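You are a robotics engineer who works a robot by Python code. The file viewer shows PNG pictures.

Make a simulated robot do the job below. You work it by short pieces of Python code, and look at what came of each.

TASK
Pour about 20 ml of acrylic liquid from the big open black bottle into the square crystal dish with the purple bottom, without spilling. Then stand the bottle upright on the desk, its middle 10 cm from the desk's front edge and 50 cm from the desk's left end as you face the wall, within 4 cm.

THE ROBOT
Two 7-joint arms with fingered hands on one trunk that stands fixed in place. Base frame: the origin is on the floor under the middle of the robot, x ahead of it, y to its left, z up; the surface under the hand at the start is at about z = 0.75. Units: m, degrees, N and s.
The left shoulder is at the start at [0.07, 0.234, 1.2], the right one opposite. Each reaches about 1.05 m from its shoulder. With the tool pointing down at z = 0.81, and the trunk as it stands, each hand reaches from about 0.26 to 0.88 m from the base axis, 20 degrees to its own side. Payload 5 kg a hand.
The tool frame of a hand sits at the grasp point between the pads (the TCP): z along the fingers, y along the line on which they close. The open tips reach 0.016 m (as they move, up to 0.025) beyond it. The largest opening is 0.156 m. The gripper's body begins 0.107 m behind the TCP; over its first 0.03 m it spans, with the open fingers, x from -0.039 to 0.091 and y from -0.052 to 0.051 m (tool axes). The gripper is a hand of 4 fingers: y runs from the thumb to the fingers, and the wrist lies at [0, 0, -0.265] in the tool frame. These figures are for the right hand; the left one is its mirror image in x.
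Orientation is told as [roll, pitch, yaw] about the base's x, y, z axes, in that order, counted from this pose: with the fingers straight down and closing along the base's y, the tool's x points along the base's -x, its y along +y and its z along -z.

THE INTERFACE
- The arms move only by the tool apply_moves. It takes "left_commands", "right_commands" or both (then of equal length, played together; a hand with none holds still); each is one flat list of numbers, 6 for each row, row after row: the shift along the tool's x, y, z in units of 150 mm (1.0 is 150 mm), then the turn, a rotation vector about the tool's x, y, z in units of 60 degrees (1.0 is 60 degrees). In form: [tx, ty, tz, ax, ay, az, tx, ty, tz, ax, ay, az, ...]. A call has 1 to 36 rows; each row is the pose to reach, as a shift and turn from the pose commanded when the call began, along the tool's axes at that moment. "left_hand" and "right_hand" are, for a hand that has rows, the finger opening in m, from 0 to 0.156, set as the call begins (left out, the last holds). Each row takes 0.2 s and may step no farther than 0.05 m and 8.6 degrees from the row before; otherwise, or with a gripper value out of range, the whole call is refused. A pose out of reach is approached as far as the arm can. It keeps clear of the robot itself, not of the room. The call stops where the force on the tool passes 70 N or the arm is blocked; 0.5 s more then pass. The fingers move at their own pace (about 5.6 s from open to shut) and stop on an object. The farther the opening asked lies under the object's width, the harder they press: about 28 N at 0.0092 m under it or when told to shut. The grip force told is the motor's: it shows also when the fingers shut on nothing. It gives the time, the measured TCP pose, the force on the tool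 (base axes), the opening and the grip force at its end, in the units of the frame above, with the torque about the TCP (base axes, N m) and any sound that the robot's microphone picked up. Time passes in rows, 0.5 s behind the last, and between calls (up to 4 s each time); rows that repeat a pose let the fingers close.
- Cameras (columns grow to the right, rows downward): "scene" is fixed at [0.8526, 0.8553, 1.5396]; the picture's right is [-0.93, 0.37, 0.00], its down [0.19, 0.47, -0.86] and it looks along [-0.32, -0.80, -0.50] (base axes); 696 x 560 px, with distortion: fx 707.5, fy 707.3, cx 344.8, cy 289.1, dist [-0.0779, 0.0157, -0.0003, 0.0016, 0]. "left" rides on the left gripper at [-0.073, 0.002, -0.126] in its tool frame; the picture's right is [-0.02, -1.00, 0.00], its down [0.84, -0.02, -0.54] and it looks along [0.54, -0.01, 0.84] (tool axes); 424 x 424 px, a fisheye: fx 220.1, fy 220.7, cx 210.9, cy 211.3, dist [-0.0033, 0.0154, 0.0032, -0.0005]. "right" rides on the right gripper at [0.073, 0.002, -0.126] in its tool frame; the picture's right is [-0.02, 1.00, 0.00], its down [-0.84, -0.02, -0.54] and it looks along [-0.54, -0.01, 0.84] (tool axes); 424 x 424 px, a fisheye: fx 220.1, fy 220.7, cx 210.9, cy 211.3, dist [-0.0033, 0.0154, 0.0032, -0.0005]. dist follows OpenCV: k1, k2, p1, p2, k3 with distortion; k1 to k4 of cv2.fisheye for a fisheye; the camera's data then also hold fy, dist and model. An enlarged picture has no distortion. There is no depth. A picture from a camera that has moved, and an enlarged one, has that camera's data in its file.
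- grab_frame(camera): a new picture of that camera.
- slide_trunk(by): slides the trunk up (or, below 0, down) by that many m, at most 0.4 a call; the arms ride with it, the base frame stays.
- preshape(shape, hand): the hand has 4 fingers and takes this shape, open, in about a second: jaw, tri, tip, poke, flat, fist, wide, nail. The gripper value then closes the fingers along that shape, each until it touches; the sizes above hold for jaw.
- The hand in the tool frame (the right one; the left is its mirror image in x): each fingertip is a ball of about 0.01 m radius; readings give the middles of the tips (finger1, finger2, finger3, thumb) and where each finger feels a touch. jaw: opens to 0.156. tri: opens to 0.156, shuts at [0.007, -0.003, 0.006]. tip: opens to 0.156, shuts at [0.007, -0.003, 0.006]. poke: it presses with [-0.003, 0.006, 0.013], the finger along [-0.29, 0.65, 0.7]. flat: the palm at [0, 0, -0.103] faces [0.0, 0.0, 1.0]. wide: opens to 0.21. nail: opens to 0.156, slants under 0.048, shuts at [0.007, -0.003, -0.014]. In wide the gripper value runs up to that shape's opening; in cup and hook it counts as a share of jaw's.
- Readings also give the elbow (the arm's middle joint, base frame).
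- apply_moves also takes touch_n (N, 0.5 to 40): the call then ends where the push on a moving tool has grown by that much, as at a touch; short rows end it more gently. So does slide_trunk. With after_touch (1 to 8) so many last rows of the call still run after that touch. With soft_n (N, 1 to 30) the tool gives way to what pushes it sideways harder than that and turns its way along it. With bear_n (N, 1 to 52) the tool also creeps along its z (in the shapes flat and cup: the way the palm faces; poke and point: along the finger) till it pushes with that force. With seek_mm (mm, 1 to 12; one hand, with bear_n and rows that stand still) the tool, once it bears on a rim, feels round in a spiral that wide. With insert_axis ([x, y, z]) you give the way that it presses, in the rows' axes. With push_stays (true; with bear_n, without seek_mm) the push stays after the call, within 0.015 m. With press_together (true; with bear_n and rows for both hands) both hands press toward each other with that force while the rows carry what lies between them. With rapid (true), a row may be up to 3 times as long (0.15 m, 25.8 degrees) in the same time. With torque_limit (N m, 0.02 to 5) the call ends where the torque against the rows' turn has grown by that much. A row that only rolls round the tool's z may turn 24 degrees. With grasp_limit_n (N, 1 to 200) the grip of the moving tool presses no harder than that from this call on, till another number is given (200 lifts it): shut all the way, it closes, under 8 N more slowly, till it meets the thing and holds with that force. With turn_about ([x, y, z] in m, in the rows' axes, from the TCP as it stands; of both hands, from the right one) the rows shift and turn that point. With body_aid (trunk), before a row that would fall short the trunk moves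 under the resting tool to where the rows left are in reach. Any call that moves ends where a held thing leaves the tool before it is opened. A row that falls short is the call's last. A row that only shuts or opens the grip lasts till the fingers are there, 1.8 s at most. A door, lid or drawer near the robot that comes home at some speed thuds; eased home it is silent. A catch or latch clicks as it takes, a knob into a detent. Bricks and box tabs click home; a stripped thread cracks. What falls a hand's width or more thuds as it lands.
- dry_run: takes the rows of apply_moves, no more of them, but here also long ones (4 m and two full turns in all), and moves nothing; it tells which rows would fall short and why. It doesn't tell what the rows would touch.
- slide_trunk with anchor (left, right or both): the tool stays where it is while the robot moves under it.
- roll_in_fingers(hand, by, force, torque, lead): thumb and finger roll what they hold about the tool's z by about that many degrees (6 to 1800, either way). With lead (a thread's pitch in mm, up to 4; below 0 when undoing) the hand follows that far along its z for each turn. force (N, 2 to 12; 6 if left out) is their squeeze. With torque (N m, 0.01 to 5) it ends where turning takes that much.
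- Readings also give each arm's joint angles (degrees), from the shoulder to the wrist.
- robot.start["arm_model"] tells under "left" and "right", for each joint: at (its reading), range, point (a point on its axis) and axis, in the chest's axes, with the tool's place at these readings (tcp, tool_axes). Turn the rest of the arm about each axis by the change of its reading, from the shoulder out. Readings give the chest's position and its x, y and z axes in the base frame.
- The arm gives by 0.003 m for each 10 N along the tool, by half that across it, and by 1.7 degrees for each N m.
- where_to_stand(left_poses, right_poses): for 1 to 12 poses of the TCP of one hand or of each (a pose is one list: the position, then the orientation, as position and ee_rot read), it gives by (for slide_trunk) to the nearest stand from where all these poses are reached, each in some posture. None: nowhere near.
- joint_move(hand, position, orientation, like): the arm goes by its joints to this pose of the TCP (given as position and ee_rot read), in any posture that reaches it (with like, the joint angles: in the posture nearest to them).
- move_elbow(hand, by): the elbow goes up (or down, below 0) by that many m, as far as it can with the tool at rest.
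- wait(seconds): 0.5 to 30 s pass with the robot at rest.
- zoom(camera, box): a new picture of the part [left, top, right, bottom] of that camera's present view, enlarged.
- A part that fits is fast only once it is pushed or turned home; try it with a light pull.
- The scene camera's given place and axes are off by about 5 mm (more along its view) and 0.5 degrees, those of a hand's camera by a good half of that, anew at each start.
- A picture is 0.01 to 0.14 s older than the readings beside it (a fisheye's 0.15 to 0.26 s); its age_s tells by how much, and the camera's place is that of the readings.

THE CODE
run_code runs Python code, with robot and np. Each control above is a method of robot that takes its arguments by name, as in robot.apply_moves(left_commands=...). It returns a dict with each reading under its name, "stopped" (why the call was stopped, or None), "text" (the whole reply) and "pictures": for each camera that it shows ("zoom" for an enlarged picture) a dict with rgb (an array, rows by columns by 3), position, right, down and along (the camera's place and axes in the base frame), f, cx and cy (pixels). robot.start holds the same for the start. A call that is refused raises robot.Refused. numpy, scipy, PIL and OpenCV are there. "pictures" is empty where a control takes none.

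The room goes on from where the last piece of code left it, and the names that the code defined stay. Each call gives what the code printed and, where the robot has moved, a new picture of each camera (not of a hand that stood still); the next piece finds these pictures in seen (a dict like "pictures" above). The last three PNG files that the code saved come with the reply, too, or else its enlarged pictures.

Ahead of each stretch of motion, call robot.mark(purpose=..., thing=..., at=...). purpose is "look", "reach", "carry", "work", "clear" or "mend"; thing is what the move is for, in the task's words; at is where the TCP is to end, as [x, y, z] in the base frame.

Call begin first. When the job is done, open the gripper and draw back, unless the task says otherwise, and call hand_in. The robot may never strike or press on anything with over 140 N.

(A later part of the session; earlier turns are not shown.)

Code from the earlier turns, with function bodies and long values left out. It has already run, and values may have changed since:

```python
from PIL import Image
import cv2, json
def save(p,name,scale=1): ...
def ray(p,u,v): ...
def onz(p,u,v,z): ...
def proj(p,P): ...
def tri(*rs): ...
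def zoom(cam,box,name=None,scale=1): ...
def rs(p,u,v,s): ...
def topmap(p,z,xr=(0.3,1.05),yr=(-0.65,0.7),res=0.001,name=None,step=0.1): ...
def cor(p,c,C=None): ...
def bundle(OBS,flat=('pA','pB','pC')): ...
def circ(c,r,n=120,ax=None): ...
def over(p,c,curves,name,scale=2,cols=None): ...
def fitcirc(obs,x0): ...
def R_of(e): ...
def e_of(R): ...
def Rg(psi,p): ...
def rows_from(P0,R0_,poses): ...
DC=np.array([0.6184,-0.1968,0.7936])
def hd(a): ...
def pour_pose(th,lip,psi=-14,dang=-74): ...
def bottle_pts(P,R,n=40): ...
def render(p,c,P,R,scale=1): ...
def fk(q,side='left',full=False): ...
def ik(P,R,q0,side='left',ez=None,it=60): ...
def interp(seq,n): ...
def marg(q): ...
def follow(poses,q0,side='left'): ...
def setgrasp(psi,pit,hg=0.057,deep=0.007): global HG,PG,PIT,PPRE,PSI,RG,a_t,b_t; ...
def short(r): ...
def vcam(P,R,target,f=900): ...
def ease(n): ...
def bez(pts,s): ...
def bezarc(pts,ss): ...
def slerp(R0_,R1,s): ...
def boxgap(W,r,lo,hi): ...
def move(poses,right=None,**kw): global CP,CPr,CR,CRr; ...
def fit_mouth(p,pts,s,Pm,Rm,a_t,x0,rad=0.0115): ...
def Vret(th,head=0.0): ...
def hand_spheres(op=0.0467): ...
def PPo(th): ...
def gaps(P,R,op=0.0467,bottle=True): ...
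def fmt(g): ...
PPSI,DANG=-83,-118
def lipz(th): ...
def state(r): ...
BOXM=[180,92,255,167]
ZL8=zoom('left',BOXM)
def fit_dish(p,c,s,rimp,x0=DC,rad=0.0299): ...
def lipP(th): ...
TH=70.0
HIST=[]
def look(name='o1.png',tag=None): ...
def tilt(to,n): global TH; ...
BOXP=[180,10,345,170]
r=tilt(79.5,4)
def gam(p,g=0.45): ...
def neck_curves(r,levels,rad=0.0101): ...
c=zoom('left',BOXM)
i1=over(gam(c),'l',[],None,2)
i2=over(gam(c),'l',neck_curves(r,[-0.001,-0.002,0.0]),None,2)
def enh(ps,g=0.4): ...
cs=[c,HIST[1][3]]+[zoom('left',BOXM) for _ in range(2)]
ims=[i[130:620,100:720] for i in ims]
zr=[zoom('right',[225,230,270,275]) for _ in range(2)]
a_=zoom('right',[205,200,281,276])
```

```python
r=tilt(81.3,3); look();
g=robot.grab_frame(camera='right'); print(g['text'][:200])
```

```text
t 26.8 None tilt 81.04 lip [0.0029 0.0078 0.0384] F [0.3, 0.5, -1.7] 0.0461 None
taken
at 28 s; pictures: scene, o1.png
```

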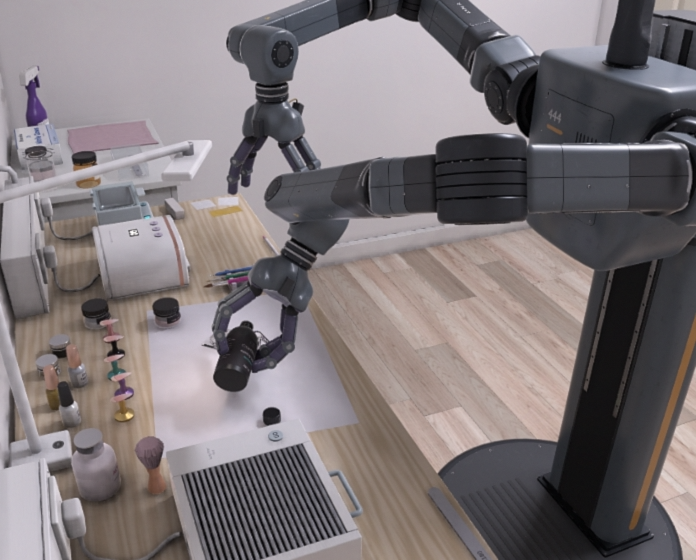

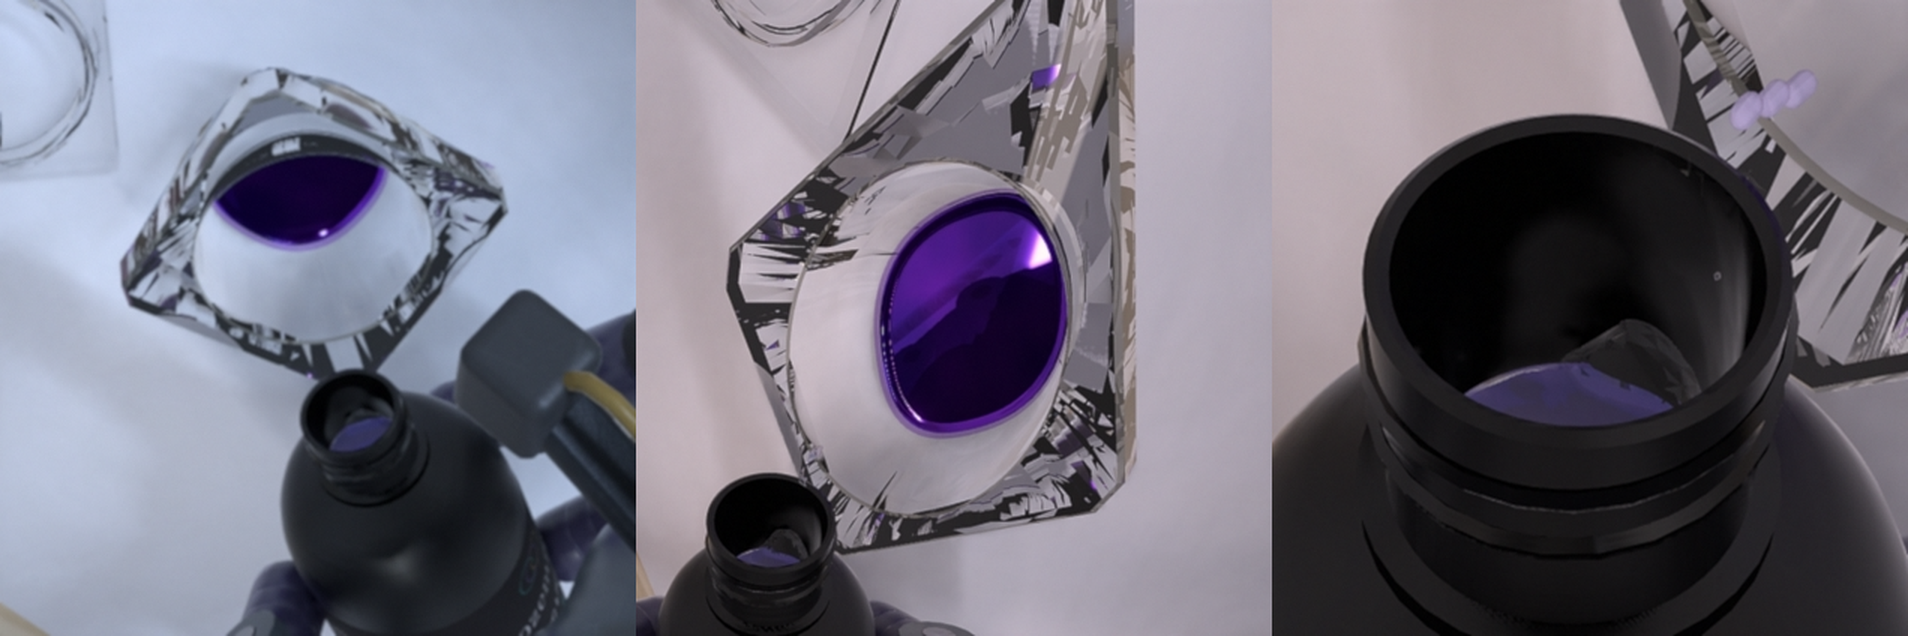

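```python
look('o1.png'); 
zw=zoom('right',[180,190,320,330],'o2.png',2)
```

```text
at 28 s; pictures: o1.png, o2.png
```

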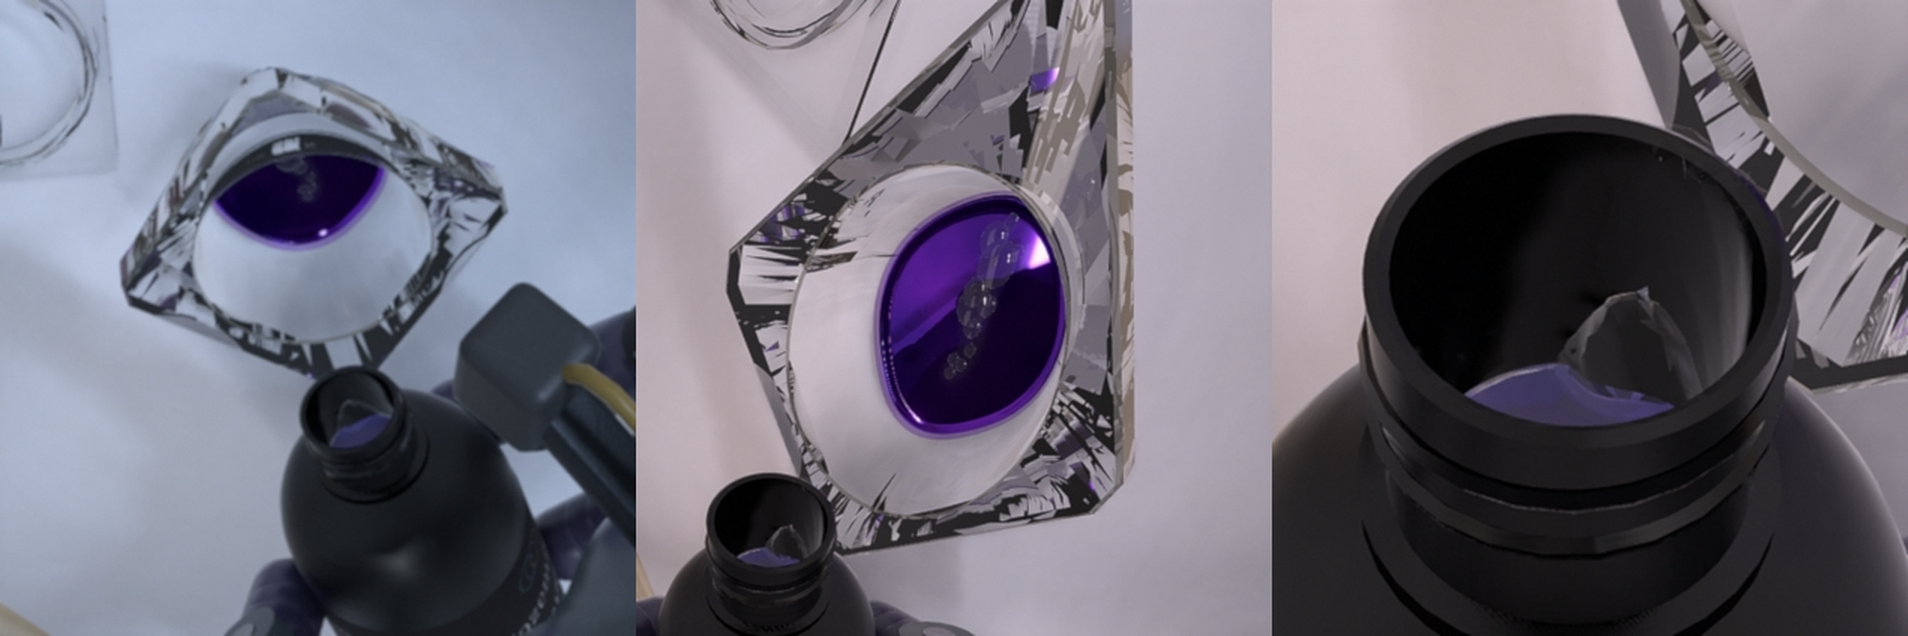

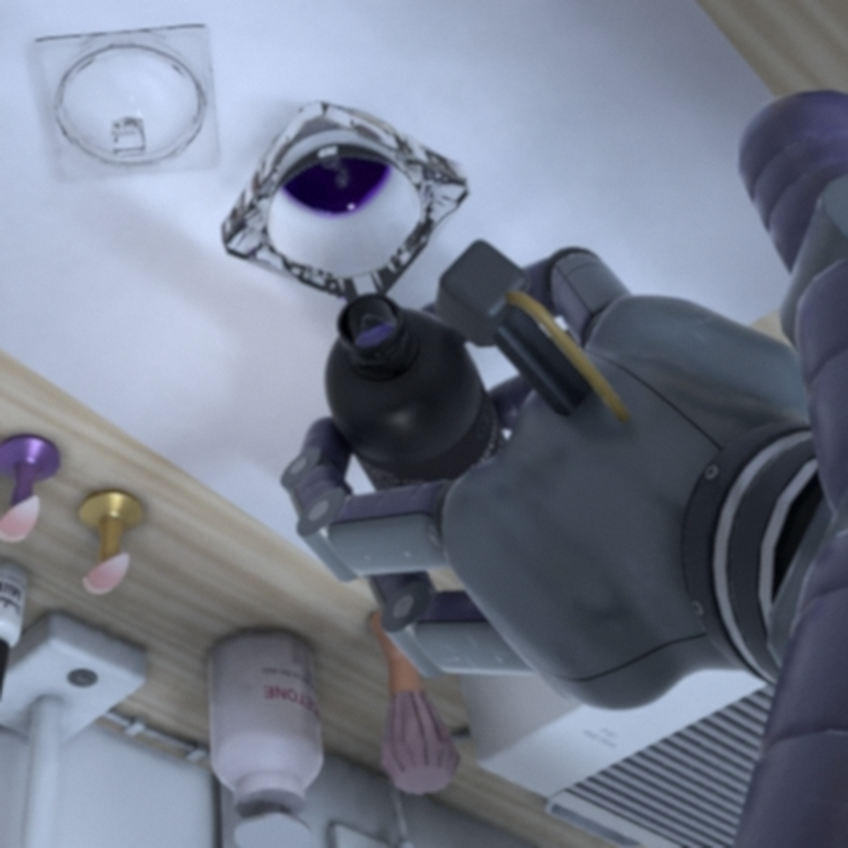

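```python
def lipP(th):
    k=np.clip((th-70)/6,0,1); k2=np.clip((th-81.3)/1.5,0,1)
    return np.r_[(DC-(0.006+0.003*k+0.0015*k2)*hd(DANG)-0.001*k*hd(DANG+90))[:2],lipz(th)-0.002*k2]
print(fmt(gaps(*PPo(82.8))))
r=tilt(82.8,5); look('o1.png')
w=robot.wait(seconds=1.5); look('o2.png');
```

```text
desk 0.036 coll 0.133 dish 0.010 cap 0.042 handle 0.221
t 29.2 None tilt 82.80 lip [0.0041 0.0089 0.034 ] F [0.3, -0.2, -1.6] 0.0461 None
at 33 s; pictures: scene, o1.png, o2.png
```

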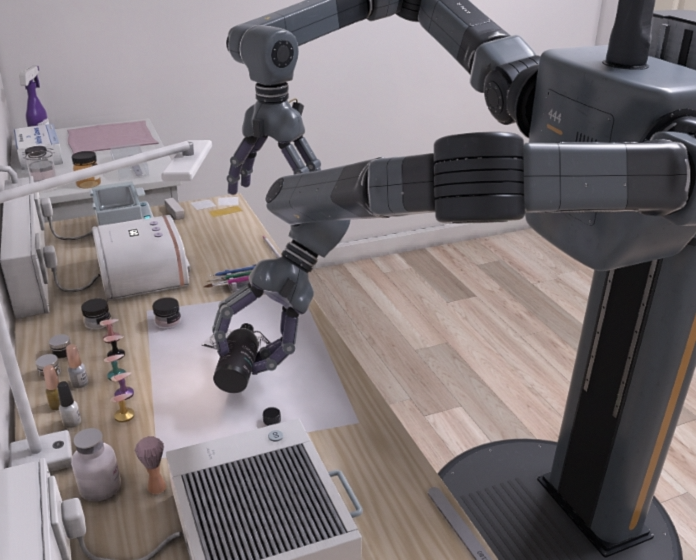

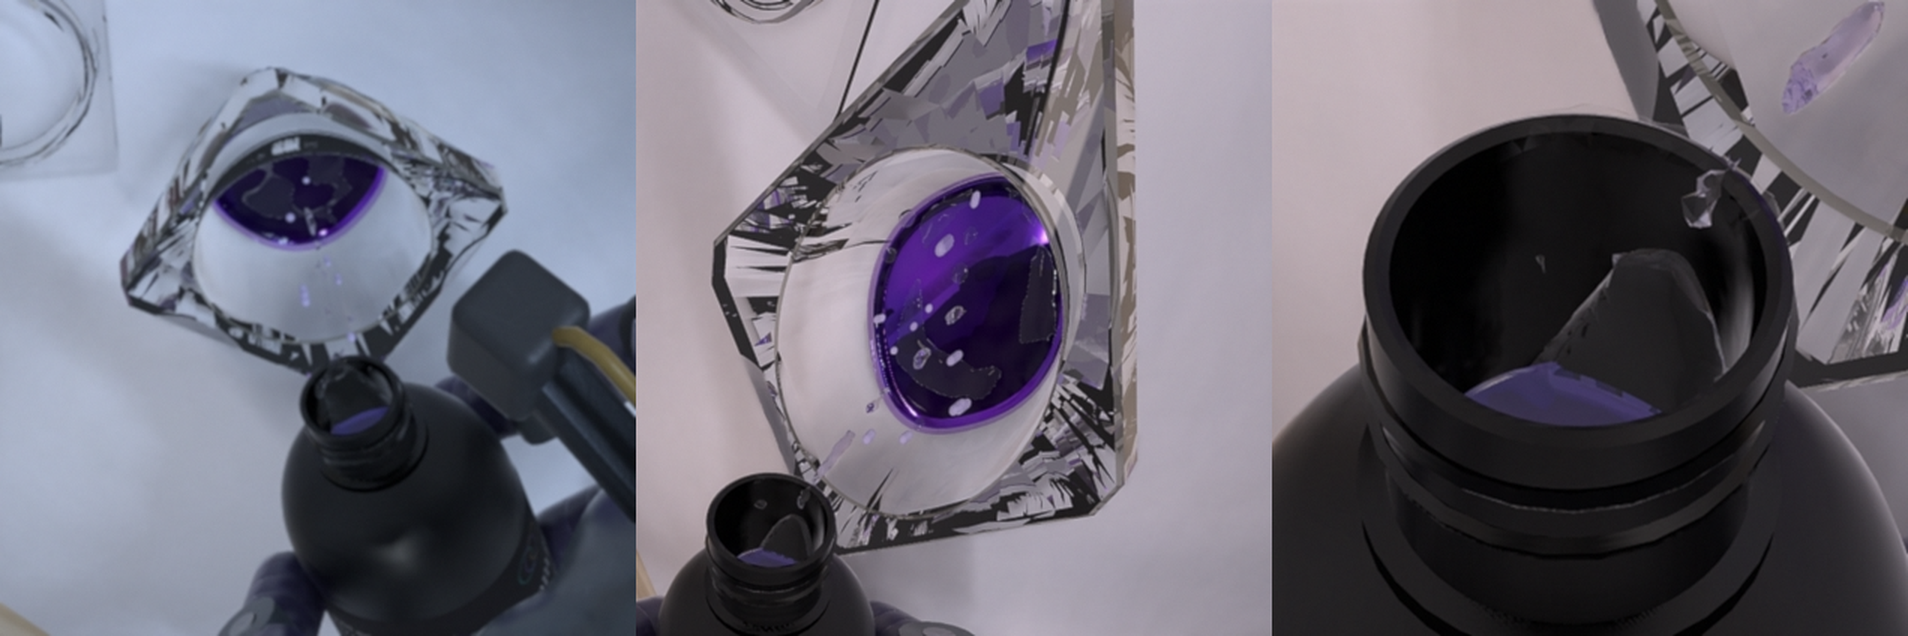

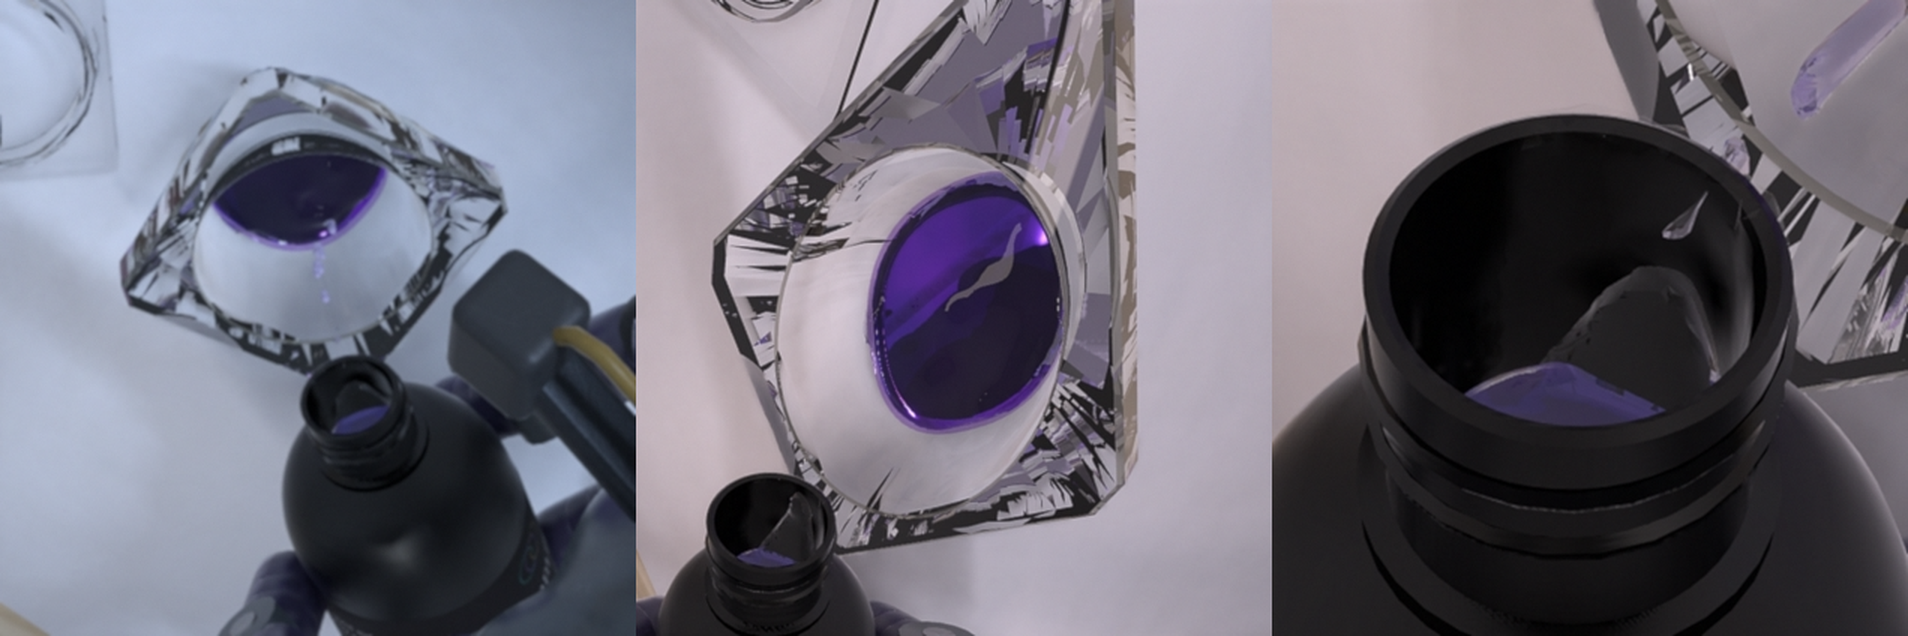

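```python
def look(name='o1.png',tag=None):
    a=zoom('right',[205,200,281,276]); b=zoom('left',BOXP)
    HIST.append((TH,a,b,None,tag))
    A=over(a,'r',[],None,4)[250:1098,380:1228]; B=over(b,'l',[],None,2)
    if name: Image.fromarray(np.hstack([A,B])).save(name)
    return a,b
r=tilt(83.8,4); look('o1.png')
w=robot.wait(seconds=1.5); print(w['clock']); look('o2.png');
```

```text
t 36.7 None tilt 83.58 lip [0.0042 0.0093 0.0327] F [0.2, -0.5, -1.2] 0.0461 None
39.3
at 40 s; pictures: scene, o1.png, o2.png
```

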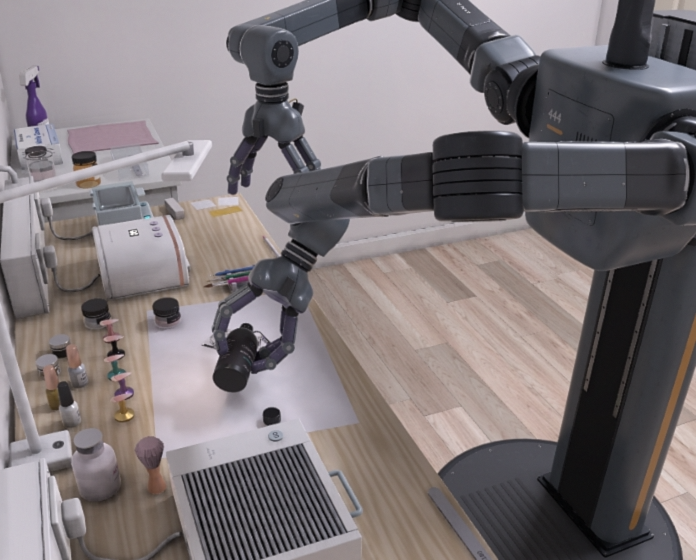

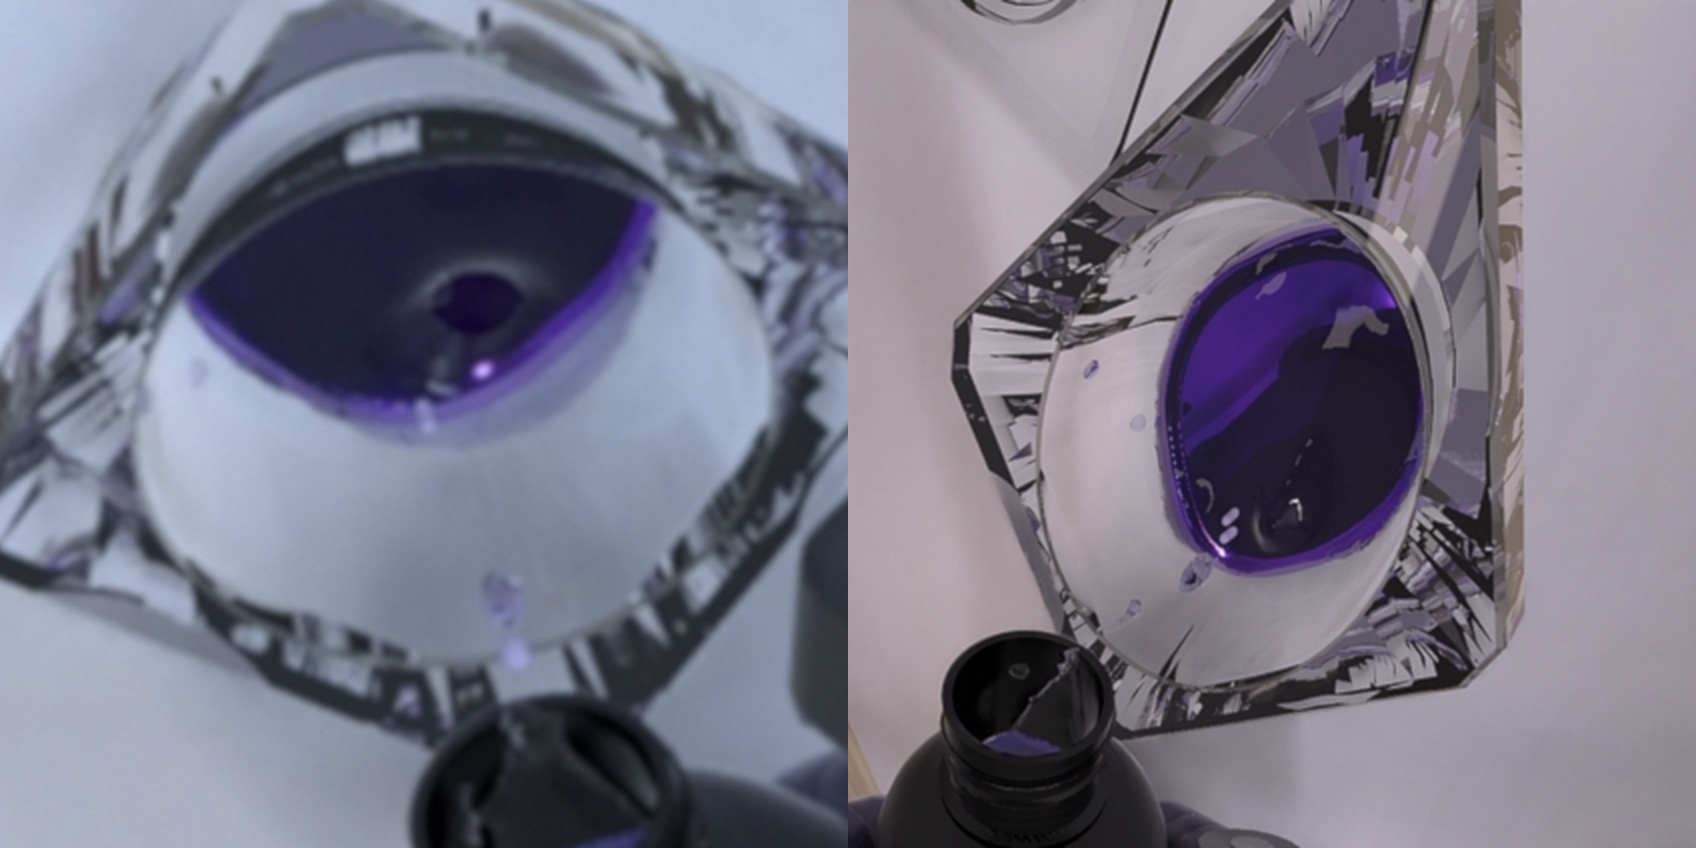

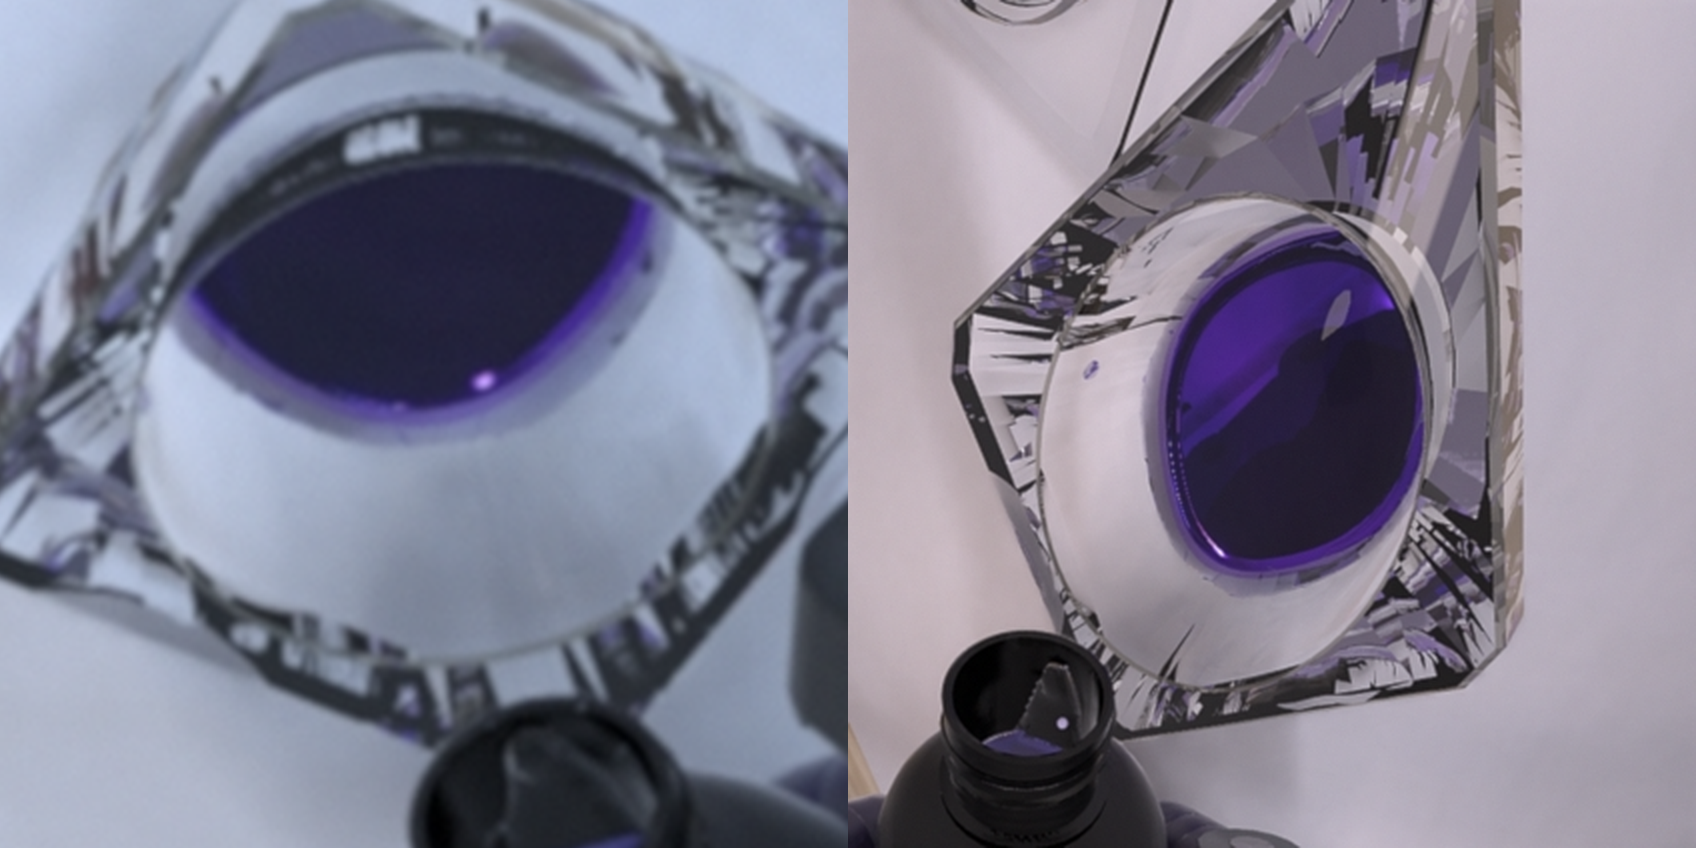

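```python
def rwall(z): return 0.023+(z-0.763)*(0.0299-0.023)/(0.7936-0.763)
def unwrap(p,zs=np.arange(0.757,0.785,0.0001),az=np.arange(-15,112,0.25)):
    Z,A=np.meshgrid(zs,np.radians(az),indexing='ij'); Rr=rwall(Z)
    uv=proj(cor(p,'r'),np.stack([(DC[0]+Rr*np.cos(A)).ravel(),(DC[1]+Rr*np.sin(A)).ravel(),Z.ravel()],1)).astype(np.float32)
    return cv2.remap(np.asarray(p['rgb'],np.float32),uv[:,0].reshape(Z.shape),uv[:,1].reshape(Z.shape),cv2.INTER_CUBIC),zs
def unw_img(p):
    U,zs=unwrap(p); U=U/np.median(U[-30:-10,100:400],axis=(0,1))*200
    im=np.ascontiguousarray(np.clip((U-100)*2,0,255).astype(np.uint8)[::-1])
    im=cv2.resize(im,None,fx=1,fy=2)
    for z in np.arange(0.758,0.785,0.002):
        y=int((zs[-1]-z)/0.0001*2); cv2.line(im,(0,y),(12,y),(255,0,0),1); cv2.line(im,(250,y),(256,y),(255,0,0),1); cv2.putText(im,'%.0f'%(z*1000),(14,y+4),0,0.4,(255,0,0),1)
    return im
a_,b_=look('o1.png')
Image.fromarray(np.hstack([unw_img(p) for p in (HIST[1][1],HIST[-2][1],a_)])).save('o2.png')
zs_=zoom('scene',[190,305,310,410],'o3.png',1.6)
```

```text
at 40 s; pictures: o1.png, o2.png, o3.png
```

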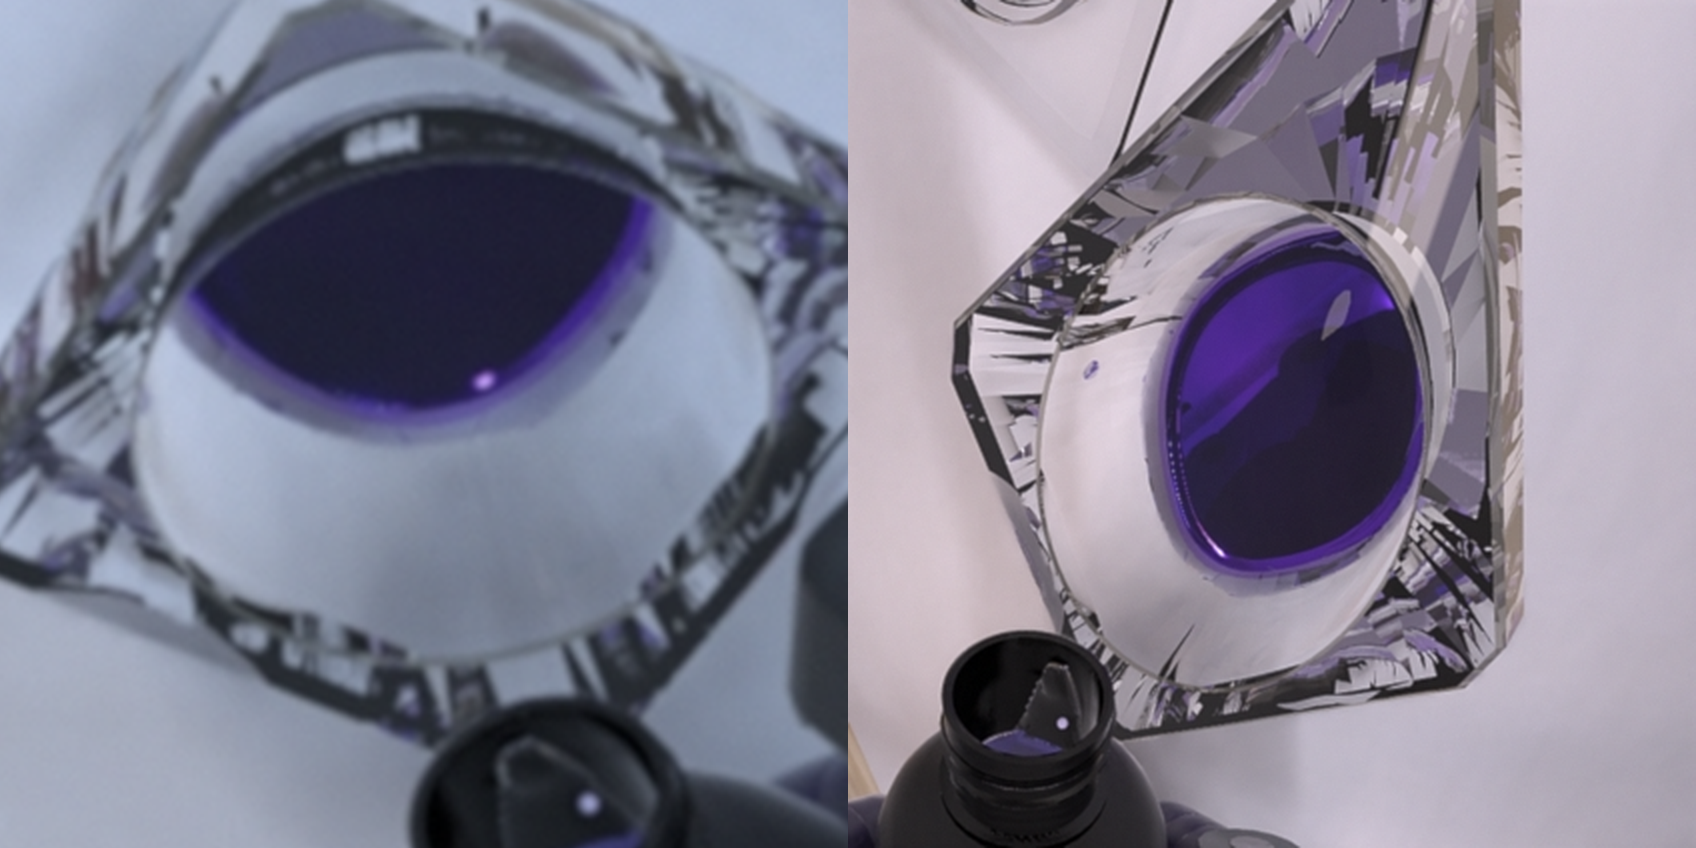

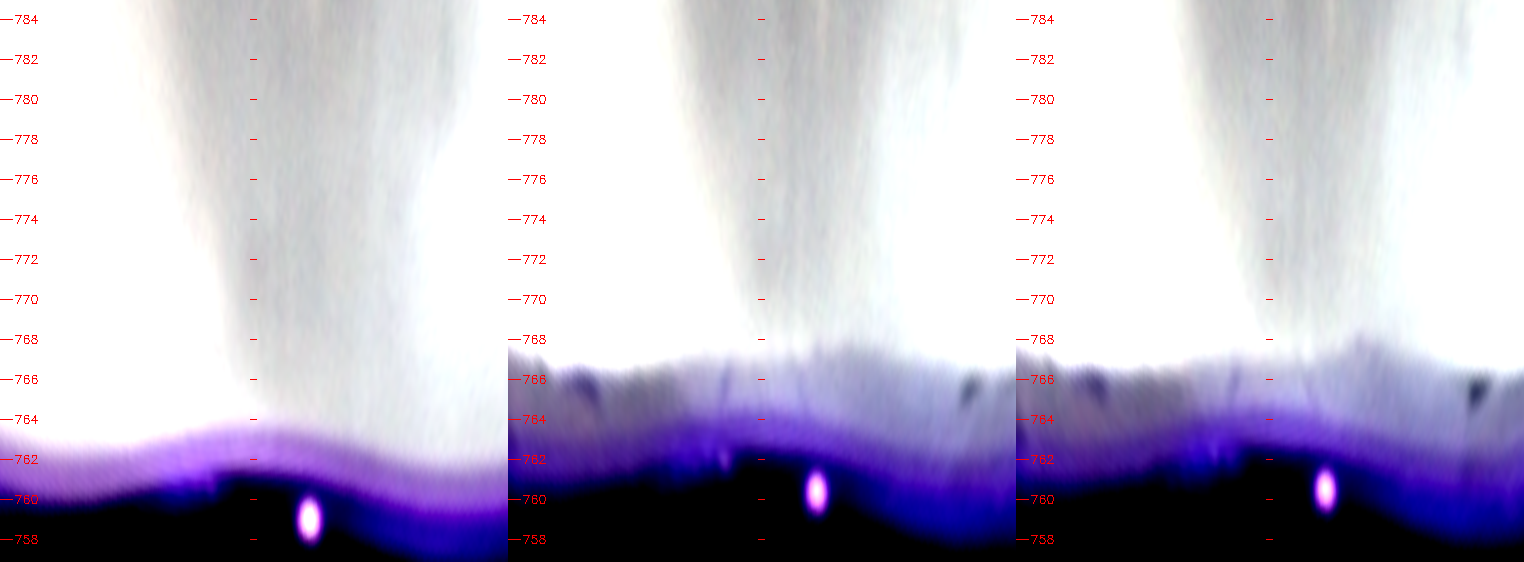

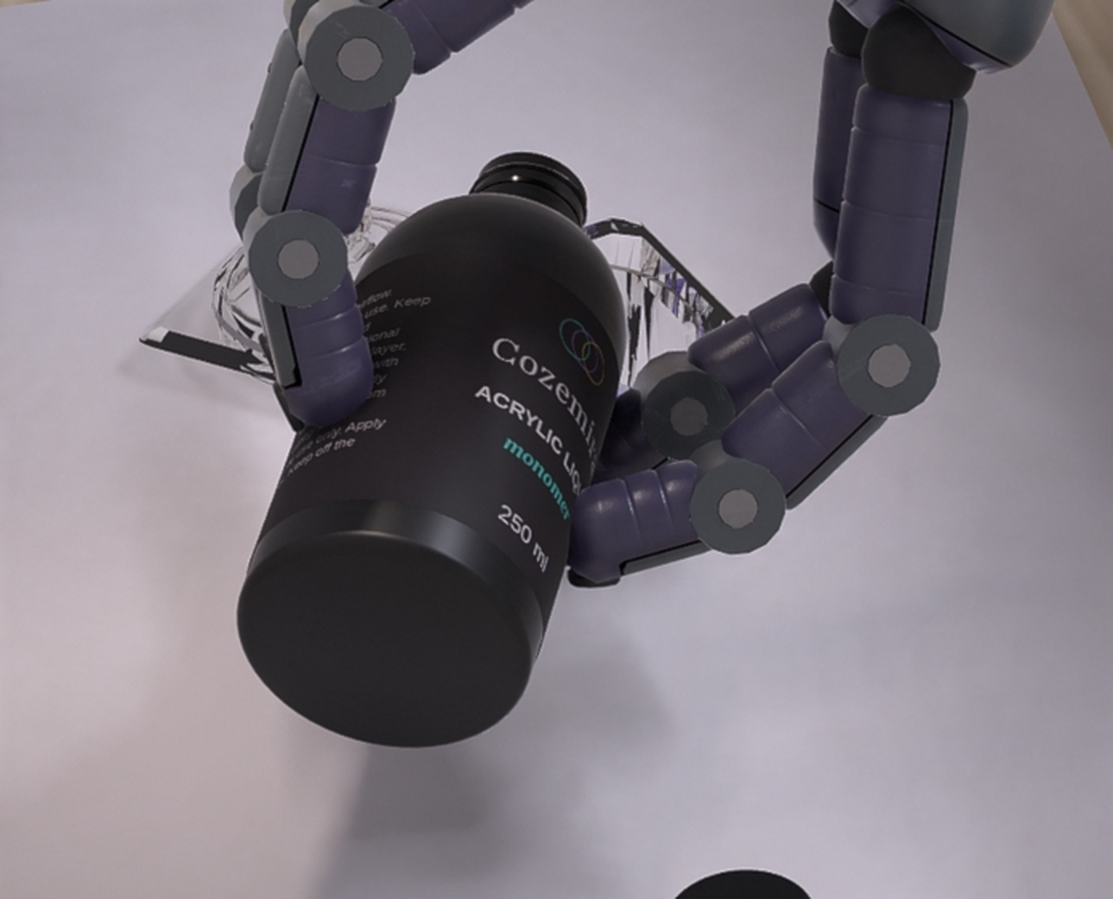

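```python
print([h[0] for h in HIST])
for k,nm in ((3,'o1.png'),(4,'o2.png')):
    A=over(gam(HIST[k][1],0.6),'r',[],None,4)[130:1190,290:1400]; B=over(gam(HIST[k][2],0.6),'l',[],None,2.5)
    Image.fromarray(np.hstack([A,B[:,:900]])).save(nm)
```

```text
[76, 79.5, 81.3, 81.3, 82.8, 82.8, 83.8, 83.8, 83.8]
at 40 s; pictures: none, as the robot has not moved
```

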